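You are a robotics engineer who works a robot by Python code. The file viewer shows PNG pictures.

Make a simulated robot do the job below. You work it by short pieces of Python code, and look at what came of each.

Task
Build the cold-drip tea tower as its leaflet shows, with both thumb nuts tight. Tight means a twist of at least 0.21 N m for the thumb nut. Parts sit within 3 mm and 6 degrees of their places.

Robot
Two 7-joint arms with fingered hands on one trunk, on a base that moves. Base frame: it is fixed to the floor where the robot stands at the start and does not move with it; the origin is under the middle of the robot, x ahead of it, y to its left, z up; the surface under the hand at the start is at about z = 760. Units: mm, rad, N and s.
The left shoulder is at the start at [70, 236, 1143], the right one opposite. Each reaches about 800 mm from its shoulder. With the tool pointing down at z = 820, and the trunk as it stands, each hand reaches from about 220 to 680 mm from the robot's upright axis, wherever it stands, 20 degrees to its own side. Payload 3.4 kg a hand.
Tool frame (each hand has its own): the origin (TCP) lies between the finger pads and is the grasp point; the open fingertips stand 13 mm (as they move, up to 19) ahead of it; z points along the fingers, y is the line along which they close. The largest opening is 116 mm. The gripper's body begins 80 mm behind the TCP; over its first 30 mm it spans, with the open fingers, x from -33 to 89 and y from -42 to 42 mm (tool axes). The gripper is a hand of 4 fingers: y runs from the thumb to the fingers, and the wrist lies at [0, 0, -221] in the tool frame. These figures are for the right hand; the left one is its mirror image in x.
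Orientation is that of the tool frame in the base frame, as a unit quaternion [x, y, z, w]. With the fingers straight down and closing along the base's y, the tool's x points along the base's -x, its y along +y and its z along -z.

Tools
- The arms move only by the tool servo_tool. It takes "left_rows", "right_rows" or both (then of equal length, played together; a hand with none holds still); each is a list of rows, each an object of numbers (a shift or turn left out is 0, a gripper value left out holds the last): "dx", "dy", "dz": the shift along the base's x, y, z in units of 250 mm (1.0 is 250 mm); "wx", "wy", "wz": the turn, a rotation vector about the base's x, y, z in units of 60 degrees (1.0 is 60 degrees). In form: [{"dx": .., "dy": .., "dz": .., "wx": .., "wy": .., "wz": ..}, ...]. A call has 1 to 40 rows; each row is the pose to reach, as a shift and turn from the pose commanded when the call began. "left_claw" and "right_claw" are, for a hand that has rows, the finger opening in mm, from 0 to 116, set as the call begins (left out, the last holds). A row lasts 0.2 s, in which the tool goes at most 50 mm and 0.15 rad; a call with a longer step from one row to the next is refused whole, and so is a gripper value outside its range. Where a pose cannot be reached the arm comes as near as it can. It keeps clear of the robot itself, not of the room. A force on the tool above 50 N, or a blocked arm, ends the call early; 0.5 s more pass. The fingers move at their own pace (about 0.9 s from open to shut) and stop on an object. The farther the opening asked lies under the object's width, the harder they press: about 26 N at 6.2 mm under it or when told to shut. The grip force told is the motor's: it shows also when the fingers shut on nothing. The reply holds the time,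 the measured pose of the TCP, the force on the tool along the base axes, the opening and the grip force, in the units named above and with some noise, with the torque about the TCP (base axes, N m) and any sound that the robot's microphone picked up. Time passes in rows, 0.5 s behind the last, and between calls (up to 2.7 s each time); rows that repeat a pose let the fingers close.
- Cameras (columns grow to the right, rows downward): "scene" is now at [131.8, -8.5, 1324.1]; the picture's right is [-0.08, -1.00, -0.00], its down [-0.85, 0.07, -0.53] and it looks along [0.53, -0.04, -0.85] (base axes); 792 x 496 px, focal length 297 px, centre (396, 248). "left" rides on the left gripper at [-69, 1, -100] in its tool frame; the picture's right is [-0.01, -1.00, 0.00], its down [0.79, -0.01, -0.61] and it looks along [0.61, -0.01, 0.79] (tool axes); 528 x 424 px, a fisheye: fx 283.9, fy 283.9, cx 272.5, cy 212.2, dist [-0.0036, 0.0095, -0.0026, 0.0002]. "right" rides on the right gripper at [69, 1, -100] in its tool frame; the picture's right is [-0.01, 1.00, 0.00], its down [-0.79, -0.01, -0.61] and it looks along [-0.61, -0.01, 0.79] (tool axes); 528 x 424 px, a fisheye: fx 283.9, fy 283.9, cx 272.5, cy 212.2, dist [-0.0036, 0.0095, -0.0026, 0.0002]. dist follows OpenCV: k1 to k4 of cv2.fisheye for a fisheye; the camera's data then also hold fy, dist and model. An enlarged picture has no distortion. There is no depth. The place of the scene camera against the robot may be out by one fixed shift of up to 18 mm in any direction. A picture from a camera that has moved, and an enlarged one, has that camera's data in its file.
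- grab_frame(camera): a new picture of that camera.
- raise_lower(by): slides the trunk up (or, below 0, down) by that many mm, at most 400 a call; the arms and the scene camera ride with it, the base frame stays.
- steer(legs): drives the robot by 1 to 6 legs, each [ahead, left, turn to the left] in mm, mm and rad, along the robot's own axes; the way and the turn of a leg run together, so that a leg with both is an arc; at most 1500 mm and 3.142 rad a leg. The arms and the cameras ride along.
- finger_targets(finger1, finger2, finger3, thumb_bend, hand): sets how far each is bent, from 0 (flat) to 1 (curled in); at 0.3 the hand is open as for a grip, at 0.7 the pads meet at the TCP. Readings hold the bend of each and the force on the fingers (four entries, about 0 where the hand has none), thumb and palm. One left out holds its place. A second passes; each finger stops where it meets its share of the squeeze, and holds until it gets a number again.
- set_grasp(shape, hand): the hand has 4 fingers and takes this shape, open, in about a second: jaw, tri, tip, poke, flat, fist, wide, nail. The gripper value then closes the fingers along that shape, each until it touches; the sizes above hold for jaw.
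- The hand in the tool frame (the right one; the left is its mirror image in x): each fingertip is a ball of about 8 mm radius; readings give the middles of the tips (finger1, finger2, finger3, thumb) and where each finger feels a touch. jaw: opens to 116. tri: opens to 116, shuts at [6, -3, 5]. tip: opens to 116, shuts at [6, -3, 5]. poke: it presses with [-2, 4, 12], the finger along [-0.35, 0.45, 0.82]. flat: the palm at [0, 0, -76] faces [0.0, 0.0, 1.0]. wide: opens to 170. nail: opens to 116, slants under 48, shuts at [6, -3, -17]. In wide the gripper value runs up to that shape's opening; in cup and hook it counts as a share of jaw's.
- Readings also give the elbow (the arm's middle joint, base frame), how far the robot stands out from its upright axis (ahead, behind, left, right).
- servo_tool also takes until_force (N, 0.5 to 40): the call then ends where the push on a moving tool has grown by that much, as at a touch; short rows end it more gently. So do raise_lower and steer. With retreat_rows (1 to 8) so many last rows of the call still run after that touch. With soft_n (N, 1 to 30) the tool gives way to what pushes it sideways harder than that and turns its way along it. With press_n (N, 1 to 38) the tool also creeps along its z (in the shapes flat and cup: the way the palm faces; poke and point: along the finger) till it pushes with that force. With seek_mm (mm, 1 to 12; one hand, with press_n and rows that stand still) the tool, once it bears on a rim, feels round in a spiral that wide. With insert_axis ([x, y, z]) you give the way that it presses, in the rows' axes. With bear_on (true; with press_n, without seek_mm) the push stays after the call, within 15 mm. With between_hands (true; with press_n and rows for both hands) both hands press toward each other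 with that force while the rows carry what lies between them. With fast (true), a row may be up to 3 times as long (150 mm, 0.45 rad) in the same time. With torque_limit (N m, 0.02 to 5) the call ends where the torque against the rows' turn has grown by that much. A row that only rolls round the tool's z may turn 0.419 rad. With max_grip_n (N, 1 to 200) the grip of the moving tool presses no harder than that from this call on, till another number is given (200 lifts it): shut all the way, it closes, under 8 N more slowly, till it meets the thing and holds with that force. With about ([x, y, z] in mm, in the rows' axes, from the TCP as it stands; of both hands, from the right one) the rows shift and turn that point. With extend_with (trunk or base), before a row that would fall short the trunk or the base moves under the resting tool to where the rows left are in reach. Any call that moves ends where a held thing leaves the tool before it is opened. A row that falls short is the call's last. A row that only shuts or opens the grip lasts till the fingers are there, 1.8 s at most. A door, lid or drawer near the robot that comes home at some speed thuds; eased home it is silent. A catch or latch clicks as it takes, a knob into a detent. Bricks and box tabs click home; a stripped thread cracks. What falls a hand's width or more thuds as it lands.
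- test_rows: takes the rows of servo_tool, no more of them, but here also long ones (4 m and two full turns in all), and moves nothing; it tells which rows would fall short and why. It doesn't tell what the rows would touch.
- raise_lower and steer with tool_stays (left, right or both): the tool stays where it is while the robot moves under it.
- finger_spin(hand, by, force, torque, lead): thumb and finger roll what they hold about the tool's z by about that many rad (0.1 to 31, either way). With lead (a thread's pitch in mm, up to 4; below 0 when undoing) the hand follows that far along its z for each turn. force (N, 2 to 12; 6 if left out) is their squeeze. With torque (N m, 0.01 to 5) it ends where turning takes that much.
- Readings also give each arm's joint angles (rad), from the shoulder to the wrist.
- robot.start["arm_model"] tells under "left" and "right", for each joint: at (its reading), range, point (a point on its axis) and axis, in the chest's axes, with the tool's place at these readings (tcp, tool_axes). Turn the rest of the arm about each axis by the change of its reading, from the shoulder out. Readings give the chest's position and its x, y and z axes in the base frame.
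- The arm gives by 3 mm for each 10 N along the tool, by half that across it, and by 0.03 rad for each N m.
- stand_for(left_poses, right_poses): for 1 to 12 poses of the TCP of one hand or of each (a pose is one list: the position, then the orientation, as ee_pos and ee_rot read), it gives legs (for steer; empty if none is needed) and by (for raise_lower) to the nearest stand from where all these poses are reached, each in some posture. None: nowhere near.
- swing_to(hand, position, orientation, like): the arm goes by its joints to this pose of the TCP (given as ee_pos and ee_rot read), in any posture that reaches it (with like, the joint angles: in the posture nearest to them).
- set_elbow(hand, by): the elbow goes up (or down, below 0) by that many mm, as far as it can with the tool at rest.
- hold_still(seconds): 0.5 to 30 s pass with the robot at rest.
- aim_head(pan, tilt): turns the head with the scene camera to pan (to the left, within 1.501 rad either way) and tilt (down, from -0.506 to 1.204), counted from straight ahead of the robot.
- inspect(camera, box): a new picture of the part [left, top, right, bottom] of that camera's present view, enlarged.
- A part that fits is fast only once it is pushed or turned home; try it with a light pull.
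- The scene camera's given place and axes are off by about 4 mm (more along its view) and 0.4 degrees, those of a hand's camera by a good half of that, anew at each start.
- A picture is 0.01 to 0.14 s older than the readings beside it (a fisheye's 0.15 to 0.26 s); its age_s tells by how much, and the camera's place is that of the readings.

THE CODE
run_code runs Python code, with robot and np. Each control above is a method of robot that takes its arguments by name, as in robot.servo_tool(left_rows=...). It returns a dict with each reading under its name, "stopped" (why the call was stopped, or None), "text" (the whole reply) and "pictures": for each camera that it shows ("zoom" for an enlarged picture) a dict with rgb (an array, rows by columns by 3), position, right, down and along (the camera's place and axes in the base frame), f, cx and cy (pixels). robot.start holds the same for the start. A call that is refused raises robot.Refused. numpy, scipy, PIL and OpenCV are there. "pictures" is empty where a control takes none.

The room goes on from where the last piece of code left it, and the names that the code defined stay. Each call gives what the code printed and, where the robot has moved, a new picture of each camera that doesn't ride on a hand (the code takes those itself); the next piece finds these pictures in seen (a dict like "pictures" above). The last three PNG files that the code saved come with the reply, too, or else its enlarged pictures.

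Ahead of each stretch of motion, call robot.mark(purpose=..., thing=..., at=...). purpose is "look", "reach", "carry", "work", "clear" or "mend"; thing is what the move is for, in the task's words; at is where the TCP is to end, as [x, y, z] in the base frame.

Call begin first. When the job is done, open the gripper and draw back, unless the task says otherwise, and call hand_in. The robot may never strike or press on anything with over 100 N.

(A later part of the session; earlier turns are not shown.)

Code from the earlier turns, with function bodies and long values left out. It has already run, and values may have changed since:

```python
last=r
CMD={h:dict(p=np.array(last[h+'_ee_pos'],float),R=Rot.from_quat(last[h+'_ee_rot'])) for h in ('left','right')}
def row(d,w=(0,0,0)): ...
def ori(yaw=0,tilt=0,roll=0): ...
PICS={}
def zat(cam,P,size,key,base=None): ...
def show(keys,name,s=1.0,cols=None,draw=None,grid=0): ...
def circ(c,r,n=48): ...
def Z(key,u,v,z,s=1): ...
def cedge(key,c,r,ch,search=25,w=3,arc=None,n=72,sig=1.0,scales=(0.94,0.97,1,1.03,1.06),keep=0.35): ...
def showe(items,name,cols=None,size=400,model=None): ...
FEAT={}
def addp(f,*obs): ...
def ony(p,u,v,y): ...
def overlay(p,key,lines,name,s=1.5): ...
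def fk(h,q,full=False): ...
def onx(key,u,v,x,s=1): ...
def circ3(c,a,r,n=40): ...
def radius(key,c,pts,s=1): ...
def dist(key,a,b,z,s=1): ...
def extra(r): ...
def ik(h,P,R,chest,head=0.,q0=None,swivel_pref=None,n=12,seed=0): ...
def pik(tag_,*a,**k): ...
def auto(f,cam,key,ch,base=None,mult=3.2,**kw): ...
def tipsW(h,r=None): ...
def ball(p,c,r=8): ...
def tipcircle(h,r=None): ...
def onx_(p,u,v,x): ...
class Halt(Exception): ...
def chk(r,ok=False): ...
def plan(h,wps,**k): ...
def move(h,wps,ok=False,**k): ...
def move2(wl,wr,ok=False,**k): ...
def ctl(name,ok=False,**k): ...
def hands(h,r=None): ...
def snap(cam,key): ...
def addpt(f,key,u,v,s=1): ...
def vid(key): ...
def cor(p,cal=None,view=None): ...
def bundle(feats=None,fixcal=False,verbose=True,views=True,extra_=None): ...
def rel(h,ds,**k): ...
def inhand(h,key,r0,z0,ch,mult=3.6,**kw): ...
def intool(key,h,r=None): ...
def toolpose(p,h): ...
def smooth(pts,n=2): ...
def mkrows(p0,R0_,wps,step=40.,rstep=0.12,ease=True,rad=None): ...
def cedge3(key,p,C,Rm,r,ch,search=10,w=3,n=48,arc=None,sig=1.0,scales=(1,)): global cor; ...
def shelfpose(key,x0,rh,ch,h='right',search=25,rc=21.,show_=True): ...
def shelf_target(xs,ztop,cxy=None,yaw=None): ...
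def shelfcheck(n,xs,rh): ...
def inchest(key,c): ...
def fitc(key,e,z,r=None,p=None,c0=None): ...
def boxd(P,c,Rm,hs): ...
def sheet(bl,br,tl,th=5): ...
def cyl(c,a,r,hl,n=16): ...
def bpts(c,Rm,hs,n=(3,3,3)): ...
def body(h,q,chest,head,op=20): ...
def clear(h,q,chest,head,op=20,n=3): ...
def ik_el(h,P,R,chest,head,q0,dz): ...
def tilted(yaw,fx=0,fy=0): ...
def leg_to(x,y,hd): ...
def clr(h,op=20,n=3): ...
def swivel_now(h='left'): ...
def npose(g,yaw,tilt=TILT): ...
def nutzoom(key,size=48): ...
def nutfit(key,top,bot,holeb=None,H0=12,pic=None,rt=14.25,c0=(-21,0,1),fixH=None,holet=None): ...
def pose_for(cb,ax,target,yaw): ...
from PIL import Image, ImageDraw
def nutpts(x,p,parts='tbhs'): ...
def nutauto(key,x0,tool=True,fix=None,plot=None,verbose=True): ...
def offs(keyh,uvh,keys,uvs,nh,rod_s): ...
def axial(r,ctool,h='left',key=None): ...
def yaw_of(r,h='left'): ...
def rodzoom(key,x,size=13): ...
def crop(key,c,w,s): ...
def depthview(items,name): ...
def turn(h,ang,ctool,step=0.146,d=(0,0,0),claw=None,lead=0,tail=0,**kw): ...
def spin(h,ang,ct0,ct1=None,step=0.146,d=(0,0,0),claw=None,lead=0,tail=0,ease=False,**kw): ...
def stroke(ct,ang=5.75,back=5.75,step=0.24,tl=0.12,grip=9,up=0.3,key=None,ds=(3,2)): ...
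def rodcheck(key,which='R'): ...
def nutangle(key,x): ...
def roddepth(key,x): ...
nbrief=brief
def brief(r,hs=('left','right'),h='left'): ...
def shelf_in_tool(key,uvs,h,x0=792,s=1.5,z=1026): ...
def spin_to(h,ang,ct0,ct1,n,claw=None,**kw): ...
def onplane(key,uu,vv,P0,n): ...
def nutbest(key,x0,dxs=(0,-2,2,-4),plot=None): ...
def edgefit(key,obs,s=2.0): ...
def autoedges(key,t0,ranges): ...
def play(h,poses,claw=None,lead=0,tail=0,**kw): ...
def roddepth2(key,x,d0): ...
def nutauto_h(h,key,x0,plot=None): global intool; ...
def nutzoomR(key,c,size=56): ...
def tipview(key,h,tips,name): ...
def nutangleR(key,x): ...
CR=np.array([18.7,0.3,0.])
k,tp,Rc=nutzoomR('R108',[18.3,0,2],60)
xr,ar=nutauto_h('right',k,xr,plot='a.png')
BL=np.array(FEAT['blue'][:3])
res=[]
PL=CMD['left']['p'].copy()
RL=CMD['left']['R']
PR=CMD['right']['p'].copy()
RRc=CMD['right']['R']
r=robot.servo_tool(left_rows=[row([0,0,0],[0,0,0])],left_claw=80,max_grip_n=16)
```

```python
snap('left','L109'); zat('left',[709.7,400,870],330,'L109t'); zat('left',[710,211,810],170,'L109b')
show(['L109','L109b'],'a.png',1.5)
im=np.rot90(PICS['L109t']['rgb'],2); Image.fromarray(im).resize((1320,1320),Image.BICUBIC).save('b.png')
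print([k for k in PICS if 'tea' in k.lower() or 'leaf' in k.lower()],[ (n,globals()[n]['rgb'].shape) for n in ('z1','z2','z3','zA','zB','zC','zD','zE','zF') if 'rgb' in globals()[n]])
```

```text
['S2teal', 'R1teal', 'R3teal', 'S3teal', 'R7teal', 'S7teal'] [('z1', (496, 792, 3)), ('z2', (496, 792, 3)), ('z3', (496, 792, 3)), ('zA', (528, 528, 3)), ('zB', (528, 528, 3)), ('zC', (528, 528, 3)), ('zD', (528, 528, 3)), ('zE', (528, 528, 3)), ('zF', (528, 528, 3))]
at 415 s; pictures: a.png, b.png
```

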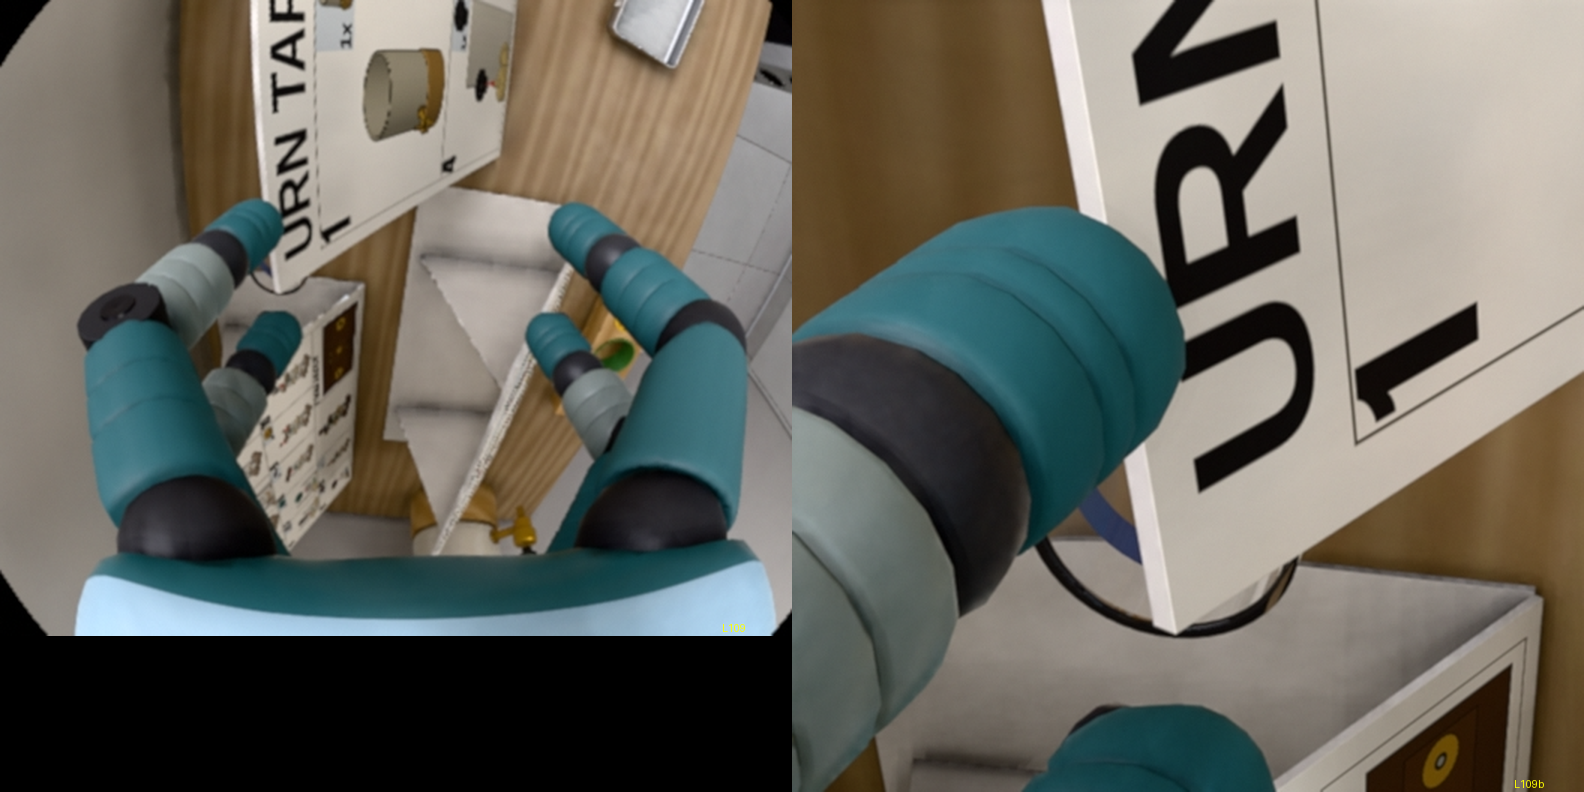

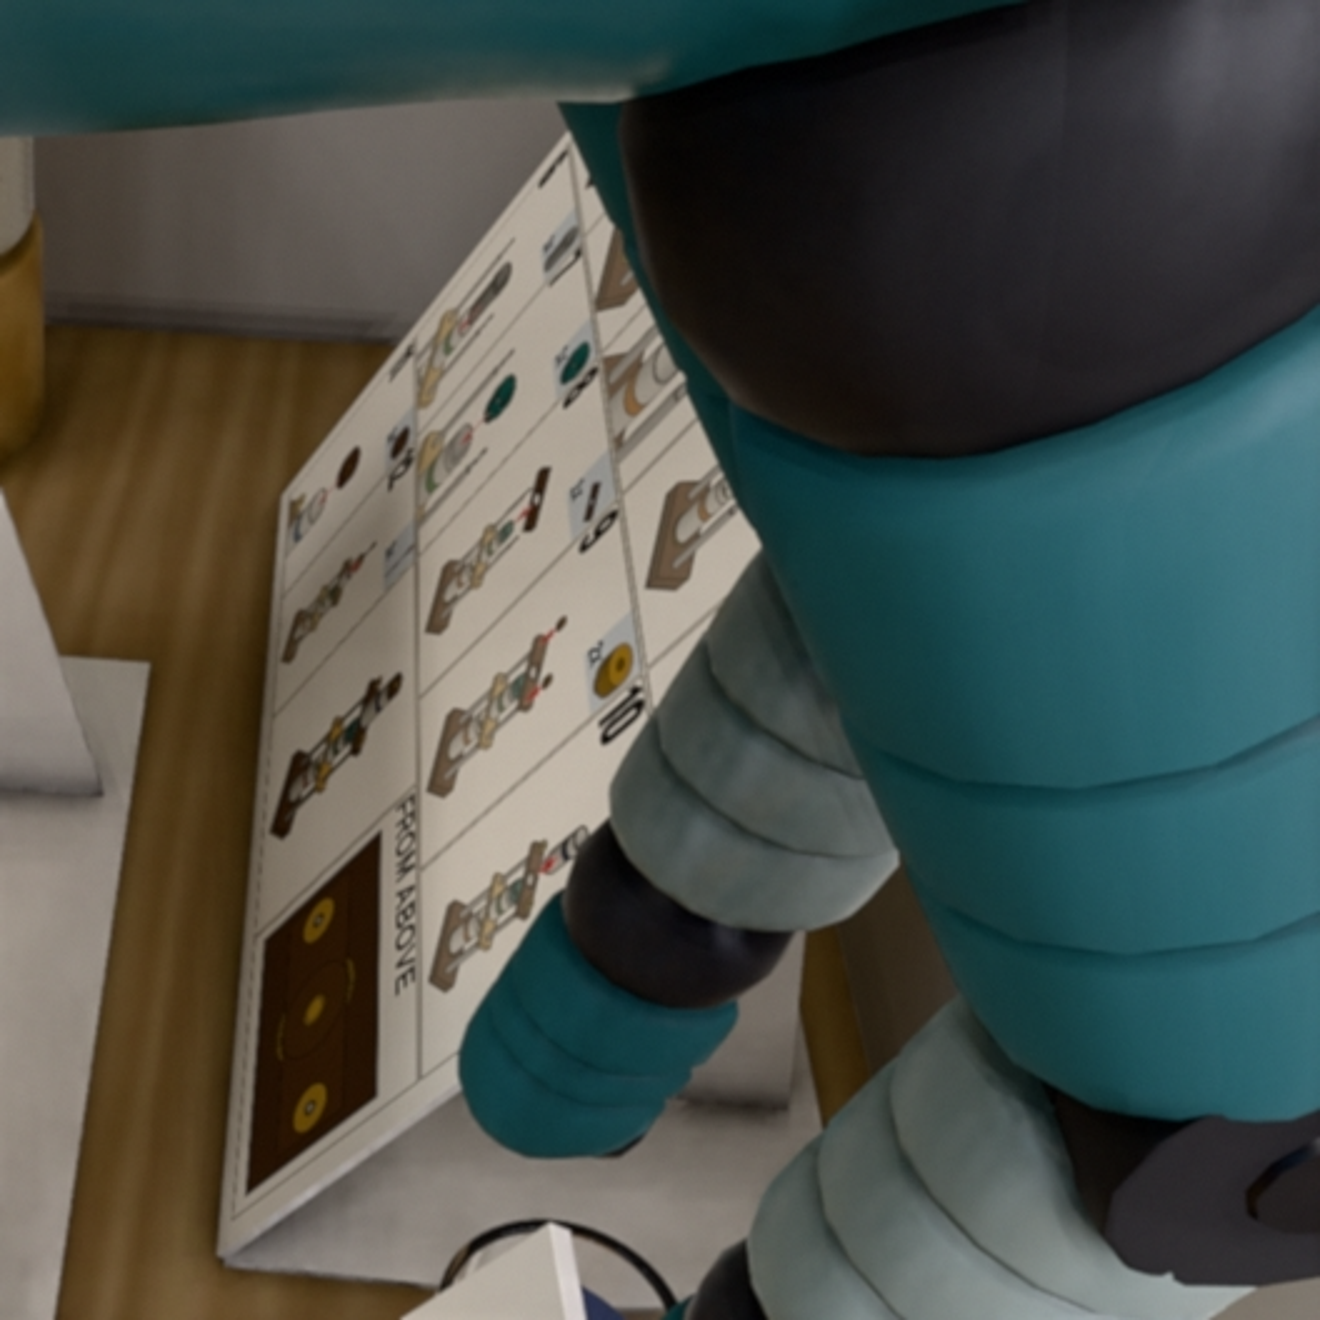

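```python
robot.mark(purpose='reach',thing='blue-band glass',at=[710,211,826])
ctl('steer',legs=[[66,143,0]])
snap('left','L110'); tp,Rc=toolpose(PICS['L110'],'left'); print(tp)
zat('left',[710,211,830],130,'L110b'); snap('scene','S110'); zat('scene',[710,211,815],140,'S110b')
show(['L110b','S110b'],'a.png',1.2,grid=50,draw=[(circ(FEAT['blue'][:3],28.9),(255,0,0))])
ch=np.array(last['chest position']); hd=last['robot x, y, heading'][2]; q0=np.array(last['left_joint angles'])
for z in (1040,990,940,900,860,826):
    q,e1,e2=ik_el('left',np.array([710.,211,z]),ori(-83),ch,hd,q0,8); print(z,round(e1,1),np.round(q,2).tolist(),clear('left',q,ch,hd,op=70,n=3))
```

```text
t 417.4 stopped: None
  left pos [702.6, 194.1, 1085.5] rot [0.655, 0.755, 0.001, 0.002] F [0.4, 0.3, 0.3] T [0.04, 0.0, -0.01] w 69.4 ff [0.0, 0.1, 0.0, 0.0, 0.1, 0.1] elbow [405.5, 284.1, 1301.9]
  right pos [440.1, -476.5, 1136.6] rot [-0.673, 0.739, 0.0, -0.002] F [0.0, -0.6, 0.4] T [0.02, 0.01, 0.04] w 69.2 ff [0.0, 0.0, 0.0, 0.1, 0.1, 0.0] elbow [213.7, -670.1, 1282.2]
  base [127.5, -154.8, -0.214] chest [128.7, -157.4, 1299.3]
[ 704.18  195.11 1085.  ]
1040 0.0 [1.67, 1.23, -1.82, 1.34, -1.5, 1.43, -2.7] [(31, 'fingers', 'tea leaflet'), (64, 'fingers', 'urn leaflet'), (82, 'fingers', 'wall')]
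990 0.0 [1.43, 1.2, -1.66, 1.3, -1.56, 1.35, -2.71] [(30, 'fingers', 'tea leaflet'), (57, 'fingers', 'urn leaflet'), (61, 'palm', 'tea leaflet')]
940 0.0 [1.23, 1.15, -1.54, 1.22, -1.61, 1.26, -2.73] [(25, 'fingers', 'tea leaflet'), (38, 'palm', 'tea leaflet'), (42, 'camera', 'urn leaflet')]
900 0.0 [1.1, 1.09, -1.46, 1.13, -1.64, 1.2, -2.76] [(27, 'fingers', 'tea leaflet'), (27, 'palm', 'tea leaflet'), (38, 'camera', 'urn leaflet')]
860 0.0 [1.0, 1.01, -1.42, 1.01, -1.65, 1.14, -2.81] [(26, 'palm', 'tea leaflet'), (29, 'camera', 'tea leaflet'), (29, 'fingers', 'tea leaflet')]
826 0.0 [0.94, 0.92, -1.39, 0.86, -1.65, 1.08, -2.87] [(18, 'camera', 'tea leaflet'), (26, 'palm', 'tea leaflet'), (39, 'fingers', 'tea leaflet')]
at 417 s; pictures: scene, a.png
```

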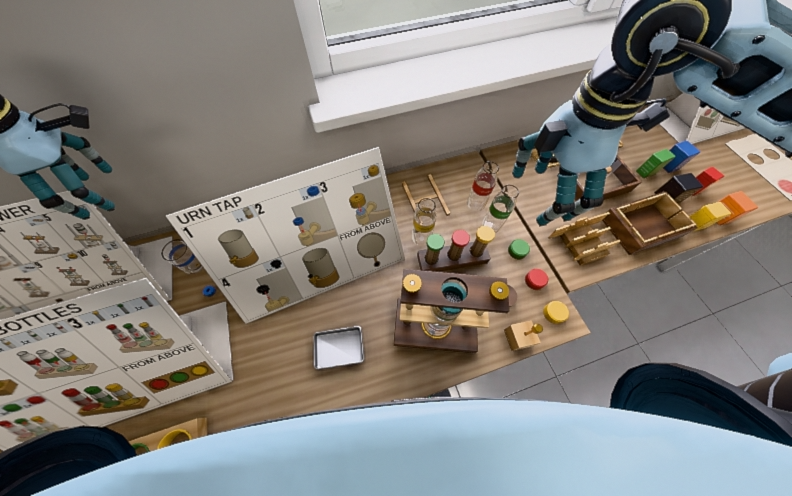

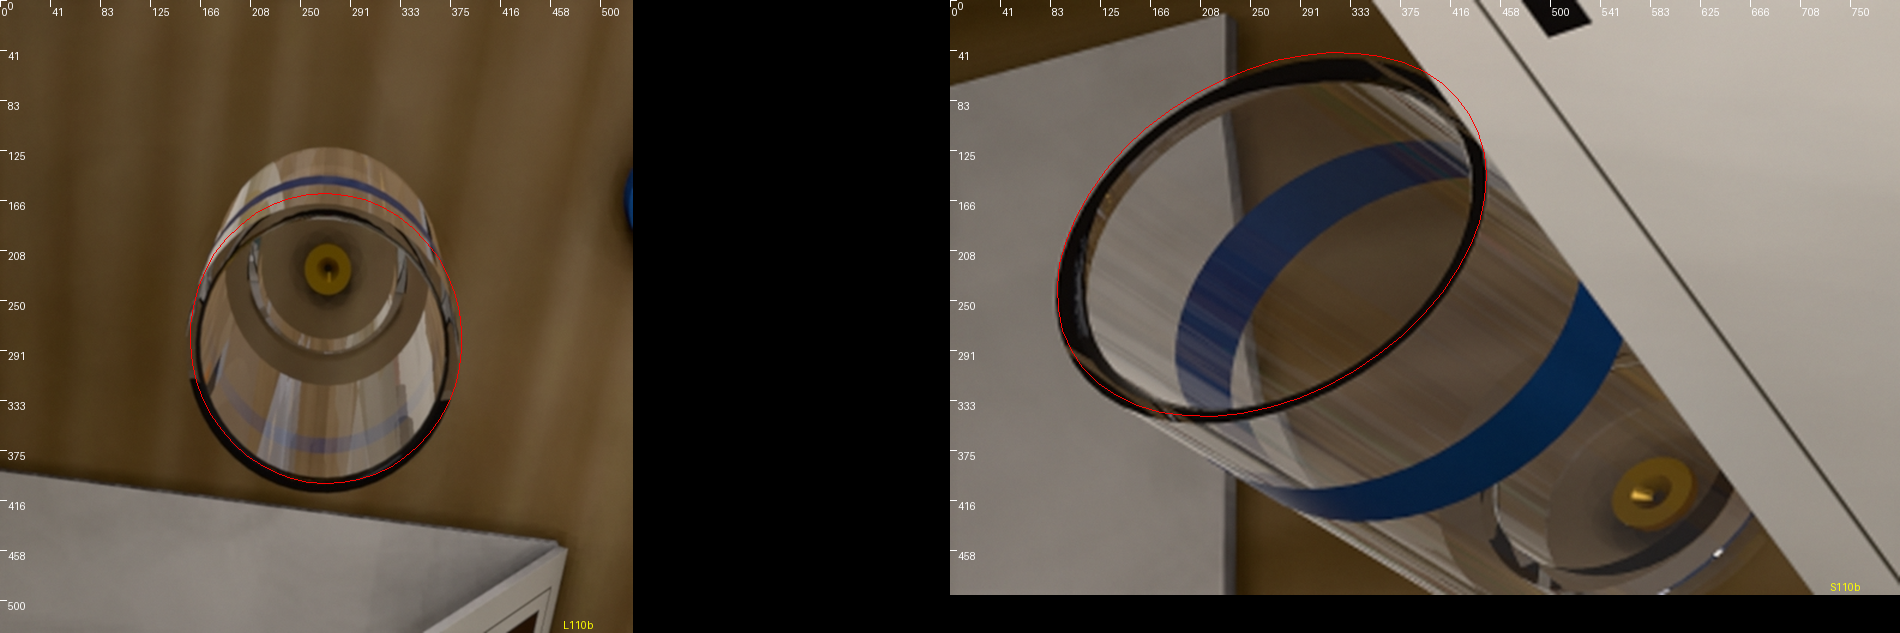

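```python
RB=ori(-83)
move('left',[(np.array([707.,207,1000]),RB),(np.array([708.5,210.5,878]),RB)],step=32,claw=72)
print(clr('left',op=72))
xyz,(k,e)=inhand('left','L111',28.9,25,'any')
tp,Rc=toolpose(PICS['L111'],'left'); print(tp,tp+Rc@xyz)
showe([(k,e)],'a.png',size=700); show(['L111'],'b.png',1.5)
```

```text
t 419.4 stopped: None
  left pos [708.5, 210.1, 877.0] rot [0.662, 0.749, -0.003, 0.001] F [0.2, -0.2, -0.5] T [0.03, -0.01, 0.0] w 71.0 ff [0.0, 0.0, 0.1, 0.0, 0.0, 0.0] elbow [434.6, 246.4, 1234.0]
  base [127.5, -154.8, -0.214] chest [128.7, -156.4, 1298.9]
   > left joints allow a turn about the tool's z of: [0.175, -5.76]
   > left joints allow a turn about the tool's z of: [0.175, -5.76]
[(28, 'palm', 'tea leaflet'), (30, 'fingers', 'tea leaflet'), (38, 'camera', 'tea leaflet')]
in hand [ 0.52  1.48 24.31] res 0.05 tips circle (array([1.02, 0.18]), np.float64(47.93098646140119))
[709.64 212.39 877.3 ] [711.06 212.91 852.99]
at 419 s; pictures: scene, a.png, b.png
```

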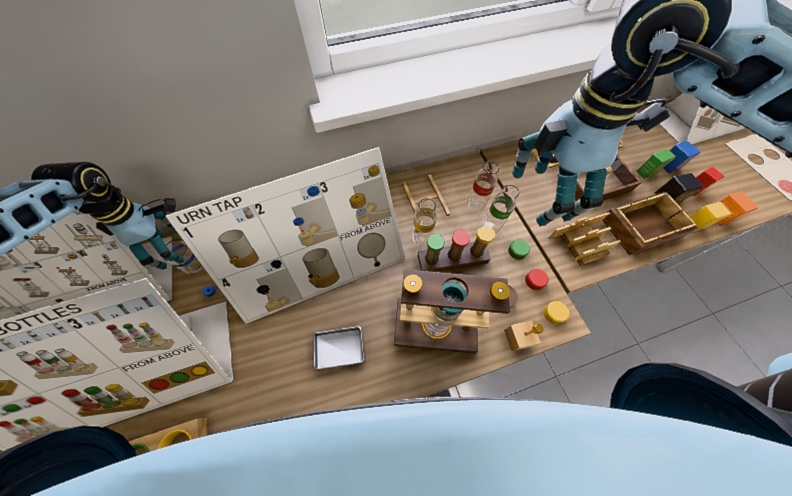

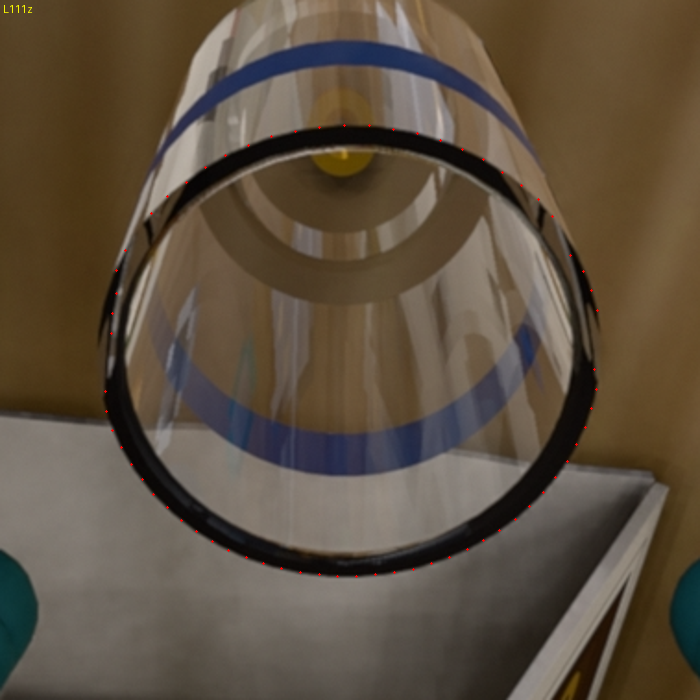

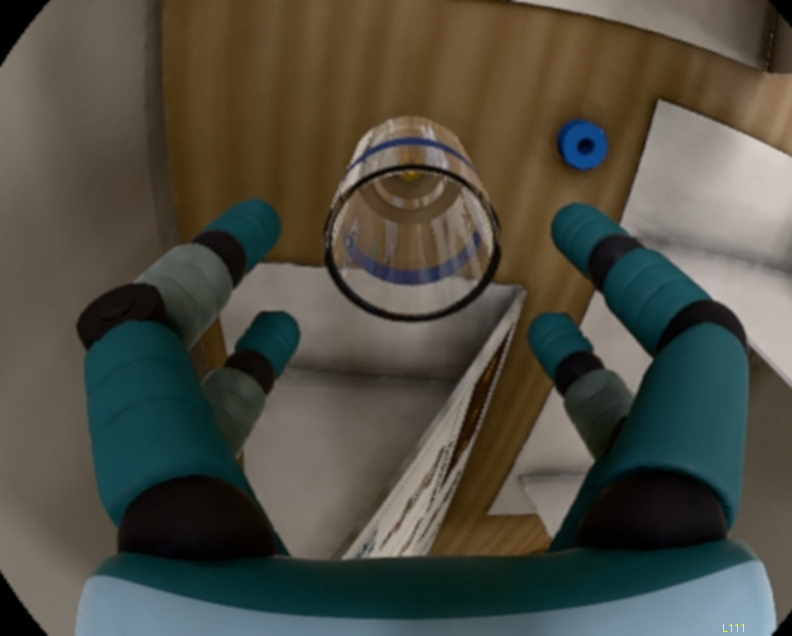

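```python
sh=Rc@np.array([xyz[0],xyz[1],0])
rel('left',[sh+[0,0,-14],sh+[0,0,-46]],step=5,until_force=3)
print(clr('left',op=72),last['left_finger forces'])
xyz,(k,e)=inhand('left','L112',28.9,-21.7,'any')
showe([(k,e)],'a.png',size=700)
```

```text
t 422.1 stopped: None
  left pos [709.3, 210.0, 831.3] rot [0.662, 0.749, -0.002, 0.001] F [0.5, 0.3, 0.1] T [-0.01, 0.03, -0.01] w 71.0 ff [0.1, 0.0, 0.0, 0.0, 0.0, 0.0] elbow [445.5, 221.7, 1209.6]
  base [127.5, -154.8, -0.214] chest [128.6, -156.5, 1298.9]
   > left joints allow a turn about the tool's z of: [0.0, -5.934]
   > left joints allow a turn about the tool's z of: [0.0, -5.934]
[(19, 'camera', 'tea leaflet'), (27, 'palm', 'tea leaflet'), (39, 'fingers', 'tea leaflet')] [0.1, 0.0, 0.0, 0.0, 0.0, 0.0]
in hand [  4.41   1.03 -17.97] res 0.4 tips circle (array([1.02, 0.18]), np.float64(47.93098646140119))
at 422 s; pictures: scene, a.png
```

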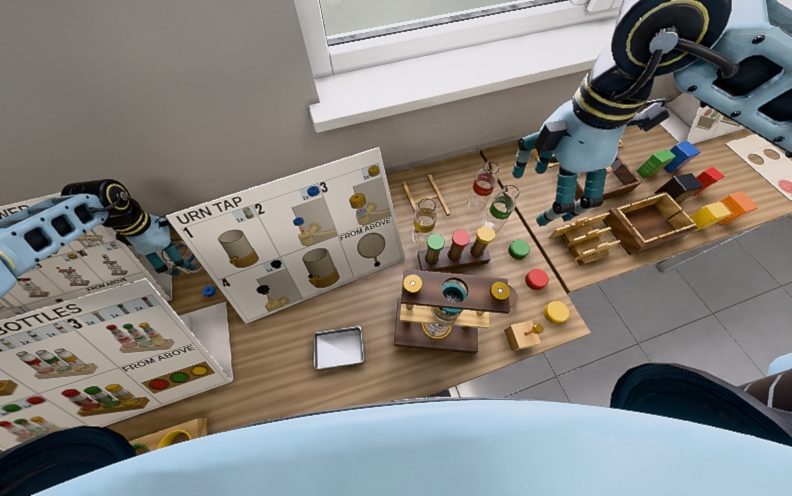

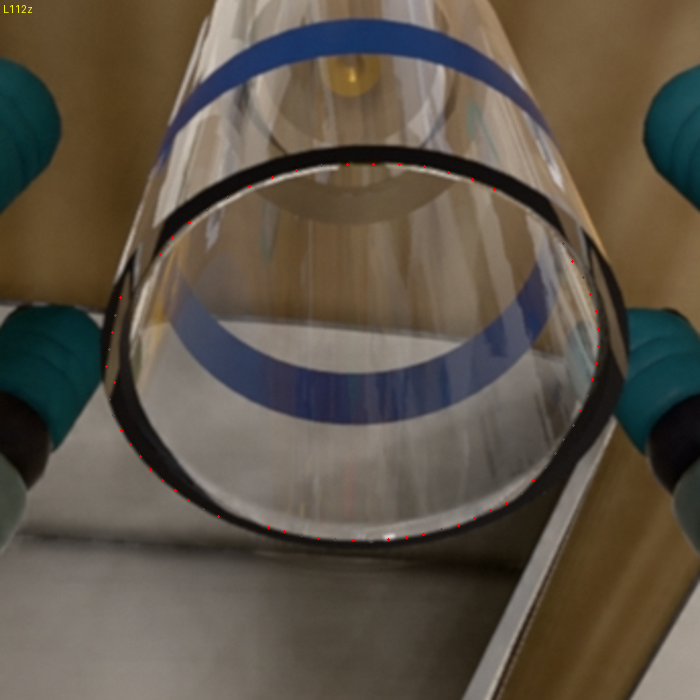

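```python
xyz,(k,e)=inhand('left','L112b',28.9,-21.7,'dark',search=8,scales=(0.99,1,1.01))
showe([(k,e)],'a.png',size=700)
```

```text
in hand [ -0.11  -0.19 -22.52] res 0.04 tips circle (array([1.02, 0.18]), np.float64(47.93098646140119))
at 422 s; pictures: a.png
```

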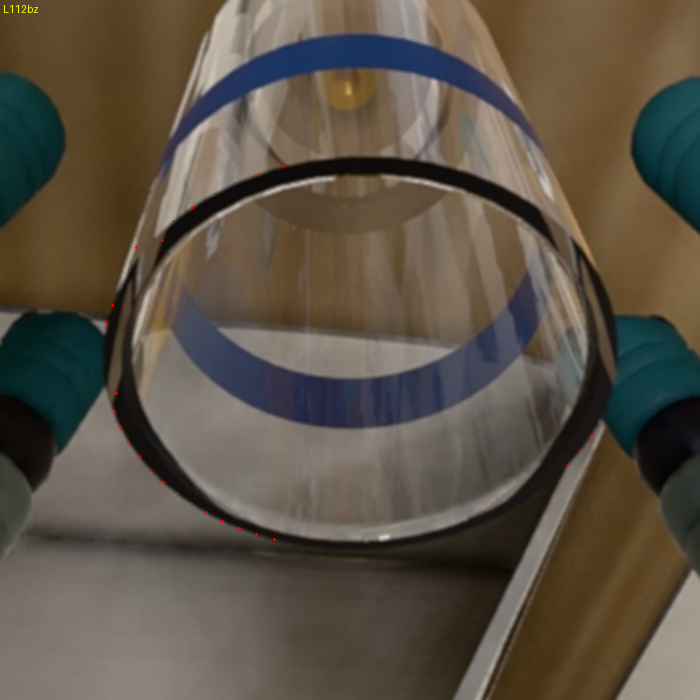

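```python
r=play('left',[(CMD['left']['p'],CMD['left']['R'])]*3,claw=30,max_grip_n=8); print(r['time'],r['left_finger forces'],r['left_grip_width'],r.get('left_mean force'))
if min(r['left_finger forces'][i] for i in (0,1,2,4))<1.5:
    r=robot.hold_still(seconds=0.6); last.update(r); print(r['time'],r['left_finger forces'],r['left_grip_width'])
assert min(r['left_finger forces'][i] for i in (0,1,2,4))>1.5
robot.mark(purpose='carry',thing='blue-band glass',at=[370,-330,1083])
rel('left',[[0,0,12]],step=4)
xyz,(k,e)=inhand('left','L113',28.9,-22.3,'dark',search=10,scales=(0.99,1,1.01))
print(last['left_fingertips'],last.get('left_touch'))
snap('scene','S113'); zat('scene',[710,211,800],130,'S113b')
show(['L113','S113b'],'a.png',1.2)
```

```text
424.1 [5.2, 5.5, 5.0, 0.0, 5.6, 0.1] 43.5 [-0.08, 0.0, 0.0]
t 425.4 stopped: None
  left pos [710.6, 210.2, 842.8] rot [0.662, 0.749, -0.002, 0.001] F [-0.4, 0.6, -0.8] T [0.0, 0.01, -0.01] w 43.5 ff [5.3, 5.5, 5.0, 0.0, 5.4, 0.0] elbow [444.9, 230.1, 1214.6]
  base [127.5, -154.8, -0.214] chest [128.8, -156.2, 1298.9]
   > left joints allow a turn about the tool's z of: [0.175, -5.76]
   > left joints allow a turn about the tool's z of: [0.175, -5.76]
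in hand [ -0.72   0.58 -20.41] res 0.18 tips circle (array([-0.67, -0.05]), np.float64(34.63287323653213))
[[-19.2, 29.6, 3.2], [19.2, 27.9, 3.7], [18.8, -29.1, 3.8], [-18.9, -29.1, 3.5]] [[-14.9, 24.0, 3.7], [16.0, 23.0, 4.7], [14.6, -24.1, 3.7], [-15.1, -24.3, 3.6]]
at 425 s; pictures: scene, a.png
```

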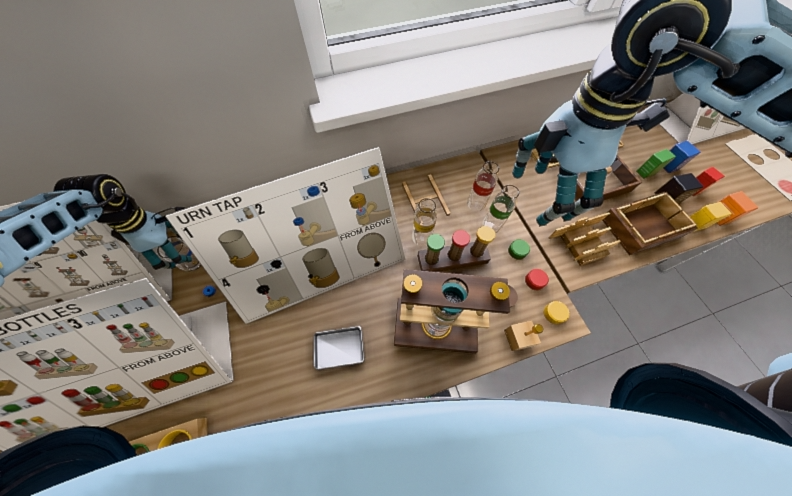

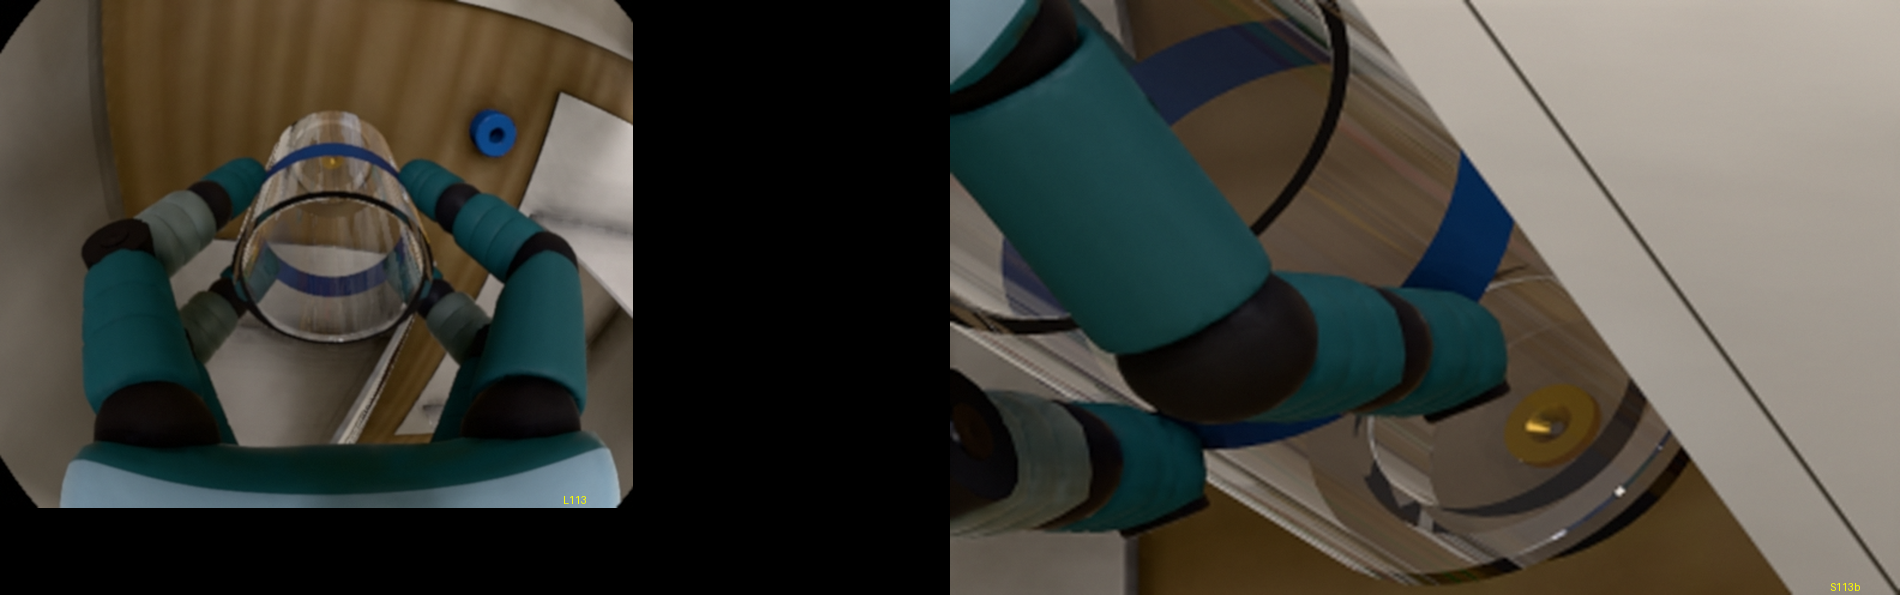

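```python
move('left',[(np.array([708.,208,960]),RB),(np.array([706.,204,1100]),RB),(np.array([700.,195,1142]),ori(-78))],step=32)
assert min(last['left_finger forces'][i] for i in (0,1,2,4))>3
ctl('steer',legs=[[-66,-143,0]])
assert min(last['left_finger forces'][i] for i in (0,1,2,4))>3
xyz,(k,e)=inhand('left','L114',28.9,-21.5,'dark',search=12,scales=(0.99,1,1.01))
showe([(k,e)],'a.png',size=600)
snap('scene','S114'); zat('scene',[370,-330,1026],70,'S114h'); e=cedge('S114h',[370.2,-329.7,1026],21.2,'any',search=14); hole=fitc('S114h',e,1026,None); print('hole',hole)
showe([('S114h',e)],'b.png',size=600)
```

```text
t 428.4 stopped: None
  left pos [701.4, 192.9, 1141.1] rot [0.629, 0.777, -0.001, 0.0] F [0.1, 0.5, -0.6] T [-0.01, -0.02, 0.01] w 43.5 ff [5.5, 5.6, 5.0, 0.1, 5.7, 0.1] elbow [409.5, 278.3, 1313.6]
  base [127.5, -154.8, -0.214] chest [129.2, -156.6, 1302.5]
   > left joints allow a turn about the tool's z of: [0.349, -5.411]
   > left joints allow a turn about the tool's z of: [0.349, -5.411]
t 430.3 stopped: None
  left pos [605.6, 67.6, 1142.0] rot [0.63, 0.777, 0.001, 0.0] F [-0.5, -0.1, -0.7] T [0.0, 0.03, -0.01] w 43.5 ff [5.4, 5.6, 5.0, 0.0, 5.6, 0.0] elbow [314.8, 153.1, 1314.4]
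  right pos [345.8, -602.4, 1136.4] rot [-0.673, 0.739, 0.0, -0.001] F [0.0, -0.1, -0.2] T [0.03, 0.01, 0.01] w 69.2 ff [0.1, 0.0, 0.0, 0.1, 0.0, 0.0] elbow [118.2, -794.7, 1287.0]
  base [31.7, -283.4, -0.212] chest [33.2, -282.6, 1302.7]
in hand [ -1.     1.07 -20.24] res 0.39 tips circle (array([-0.67, -0.05]), np.float64(34.63287323653213))
hole (array([ 369.98, -330.52, 1026.  ,   21.37]), 0.06)
at 430 s; pictures: scene, a.png, b.png
```

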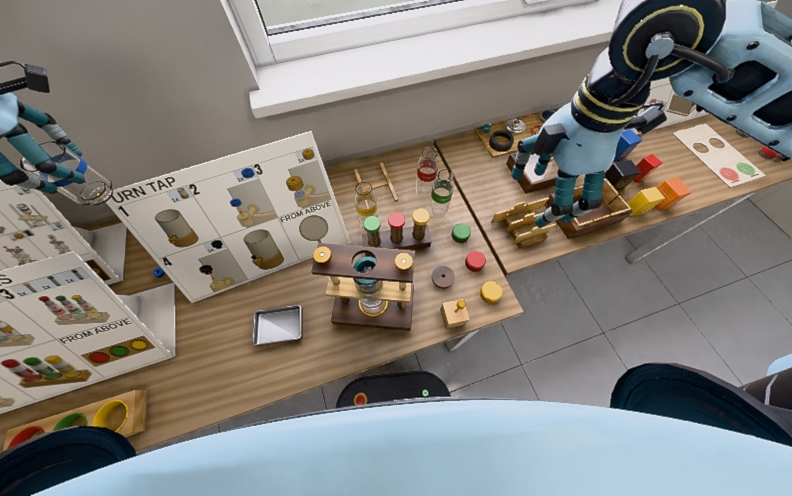

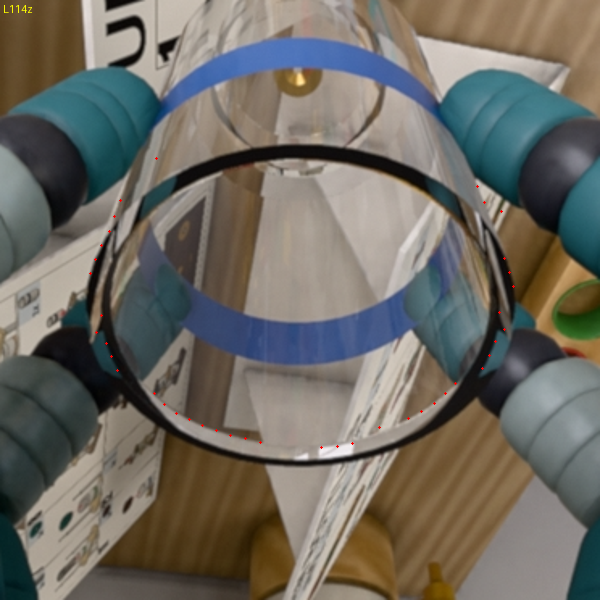

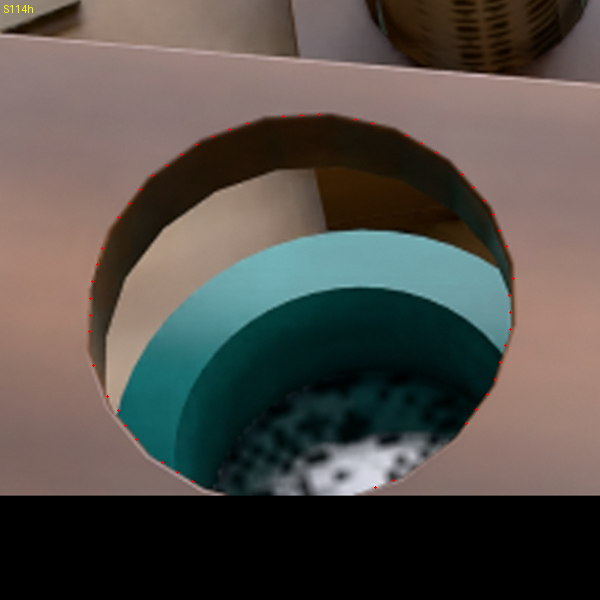

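```python
HOLE=np.array([370.0,-330.5,1026.0]); RP=ori(-22.5)
robot.mark(purpose='carry',thing='blue-band glass',at=[370,-330.5,1083])
move('left',[(np.array([390.,-290,1138]),ori(-27)),(HOLE+[0,0,104],RP),(HOLE+[0,0,81.5],RP)],step=36)
print(last['left_finger forces'])
snap('scene','S115'); zat('scene',HOLE+[0,0,22],95,'S115z'); snap('right','R115'); zat('right',HOLE+[0,0,15],90,'R115z'); snap('left','L115'); zat('left',HOLE+[0,0,10],80,'L115z')
tp,Rc=toolpose(PICS['L115'],'left'); print(tp)
show(['S115z'],'a.png',2,grid=50,draw=[(circ(HOLE,21.4),(255,0,0))])
show(['R115z','L115z'],'b.png',1.5,grid=50,draw=[(circ(HOLE,21.4),(255,0,0))])
```

```text
t 434.5 stopped: None
  left pos [369.3, -330.5, 1107.0] rot [0.195, 0.981, -0.003, 0.003] F [0.3, -0.4, -1.6] T [-0.01, -0.05, 0.0] w 43.5 ff [5.6, 6.4, 5.8, 0.0, 6.7, 0.0] elbow [421.7, -28.2, 1316.4]
  base [31.7, -283.4, -0.212] chest [34.7, -283.7, 1303.8]
   > left joints allow a turn about the tool's z of: [2.793, -3.142]
   > left joints allow a turn about the tool's z of: [2.793, -3.142]
[5.6, 6.4, 5.8, 0.0, 6.7, 0.0]
[ 370.59 -329.13 1107.63]
at 434 s; pictures: scene, a.png, b.png
```

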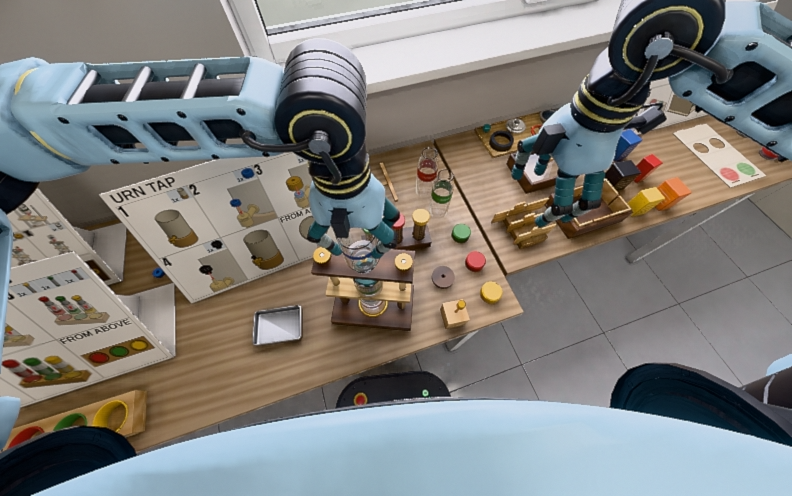

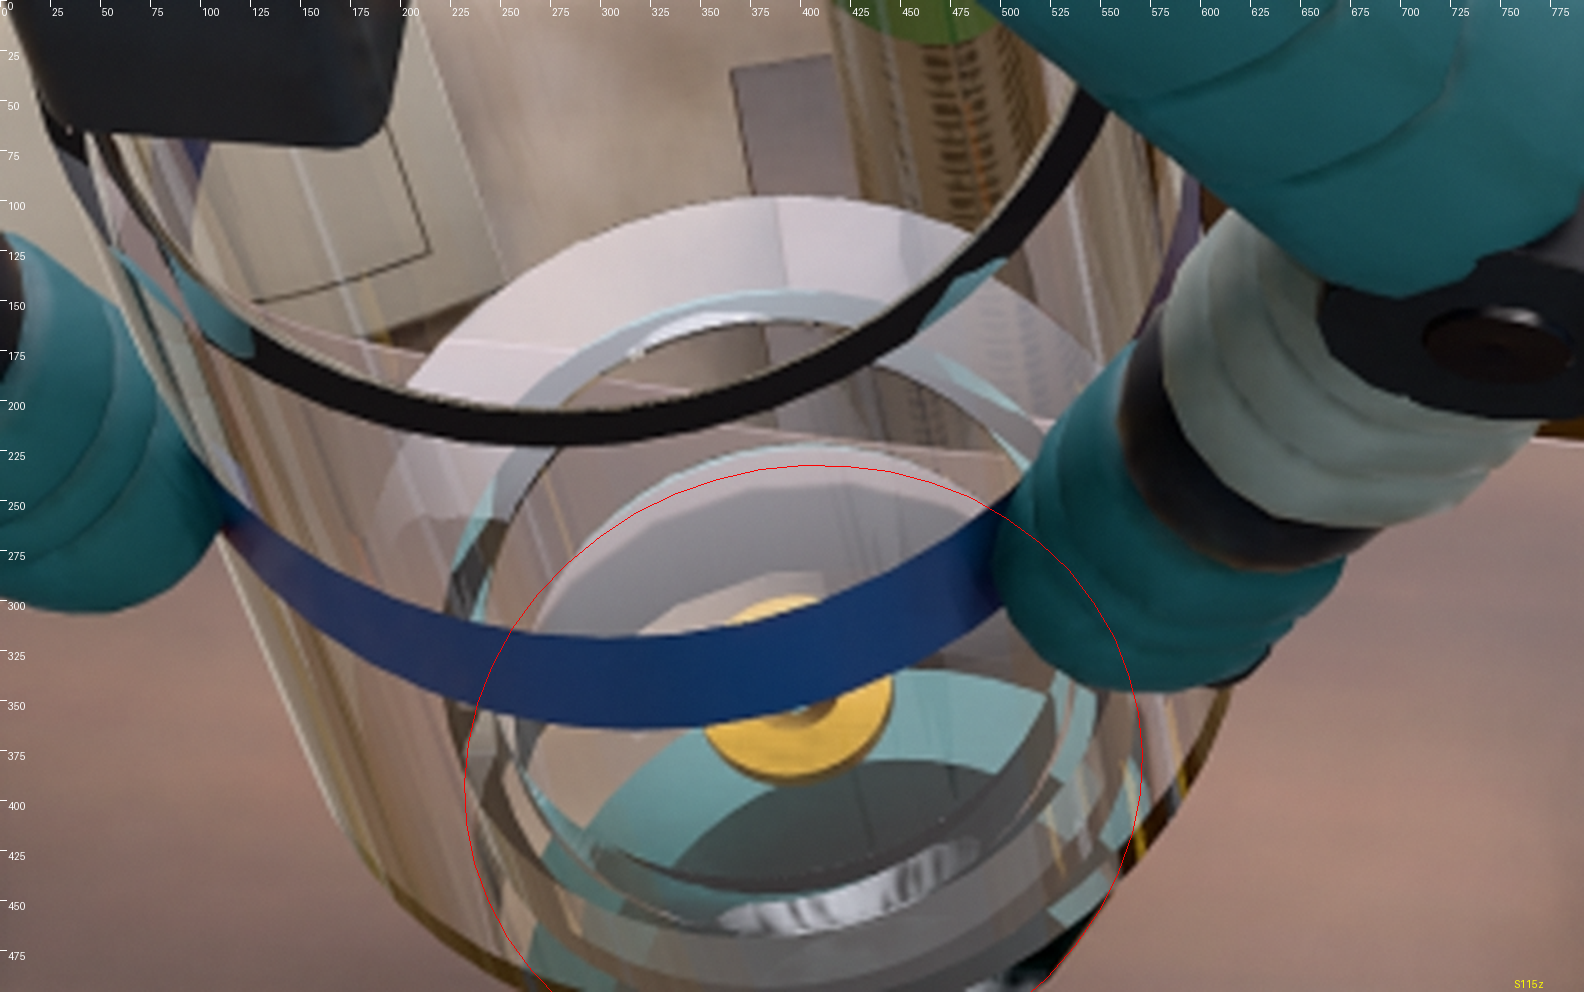

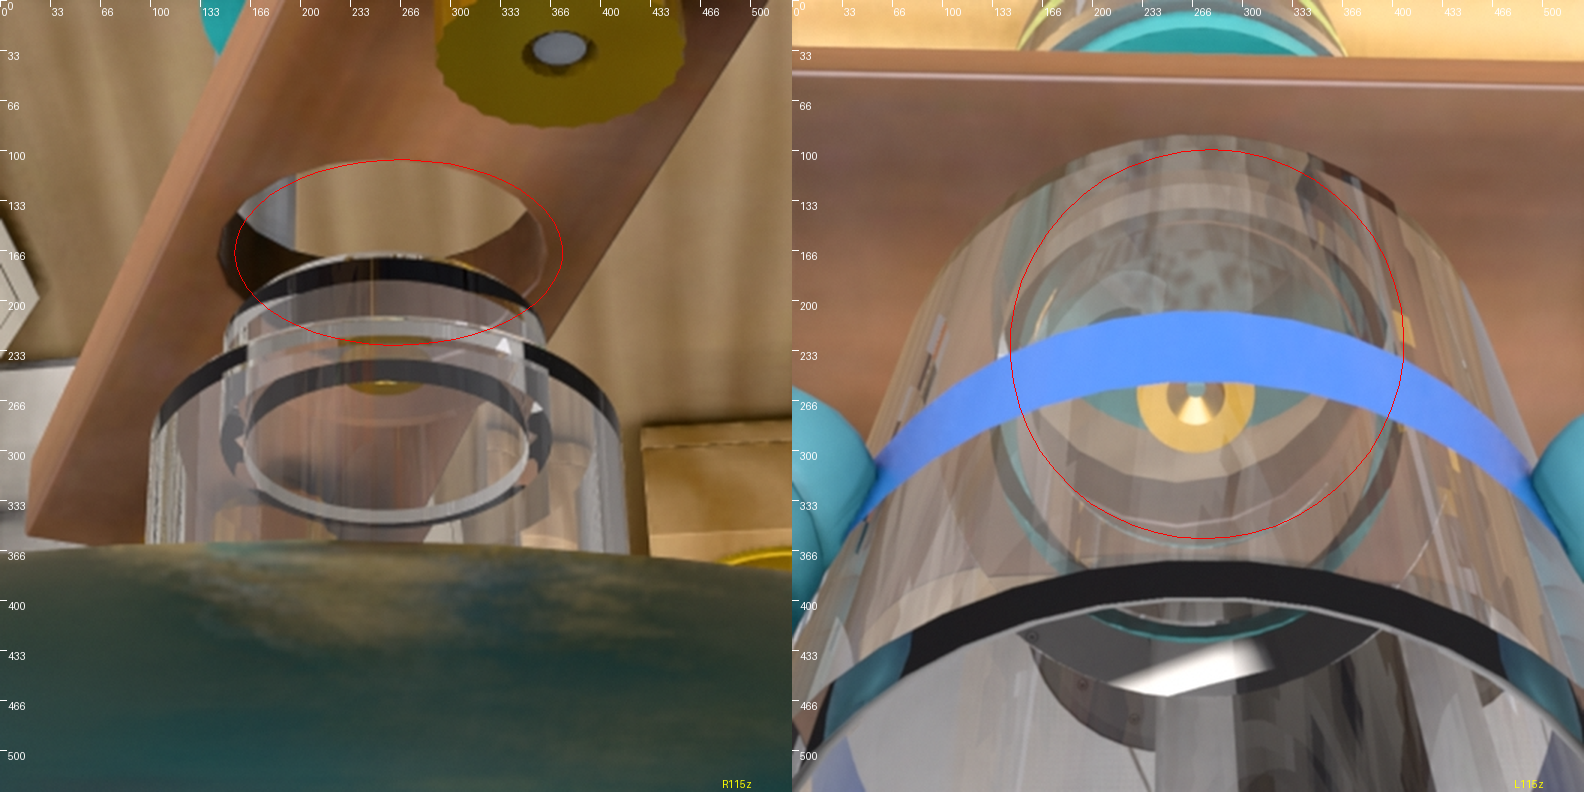

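```python
for zz in (1036,1038,1040): print(zz,Z('S115z',797/2,690/2,zz)-HOLE)
jet=Z('S115z',797/2,690/2,1038.5); off=HOLE-jet; print(off)
if abs(off[1])<1.6:
    z0=last['left_ee_pos'][2]
    rel('left',[[0,off[1]*0.7,-4],[0,off[1]*0.7,-30]],step=1.6,ease=False,until_force=2.5,ok=True)
    print('sank',z0-last['left_ee_pos'][2])
    snap('right','R116'); zat('right',HOLE+[0,0,10],90,'R116z'); snap('scene','S116'); zat('scene',HOLE+[0,0,22],130,'S116z')
    xyz,(k,e)=inhand('left','L116',28.9,-21.5,'dark',search=12,scales=(0.99,1,1.01))
    show(['R116z','S116z'],'a.png',1.2,grid=50)
```

```text
1036 [ 0.55 -0.79 10.  ]
1038 [-0.4  -0.74 12.  ]
1040 [-1.35 -0.69 14.  ]
[  0.63   0.73 -12.5 ]
t 438.4 stopped: stopped in row 17 (left hand): the force on the tool changed by as much as was asked; the commanded pose now lies on the row's line, as far along as the tool got
  left pos [370.4, -329.4, 1085.0] rot [0.195, 0.981, -0.003, 0.002] F [-0.9, 0.3, -0.5] T [-0.02, 0.05, 0.03] w 43.5 ff [5.5, 6.4, 6.3, 0.0, 6.7, 0.1] elbow [420.9, -24.4, 1305.6]
  base [31.7, -283.4, -0.212] chest [34.7, -283.8, 1303.8]
   > left joints allow a turn about the tool's z of: [2.793, -3.142]
   > stopped in row 17 (left hand): the force on the tool changed by as much as was asked; the commanded pose now lies on the row's line, as far along as the tool got
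   > left joints allow a turn about the tool's z of: [2.793, -3.142]
   > stopped in row 17 (left hand): the force on the tool changed by as much as was asked; the commanded pose now lies on the row's line, as far along as the tool got
sank 22.0
in hand [  0.75   0.81 -23.43] res 0.13 tips circle (array([-0.34,  0.08]), np.float64(34.523629100436644))
at 438 s; pictures: scene, a.png
```

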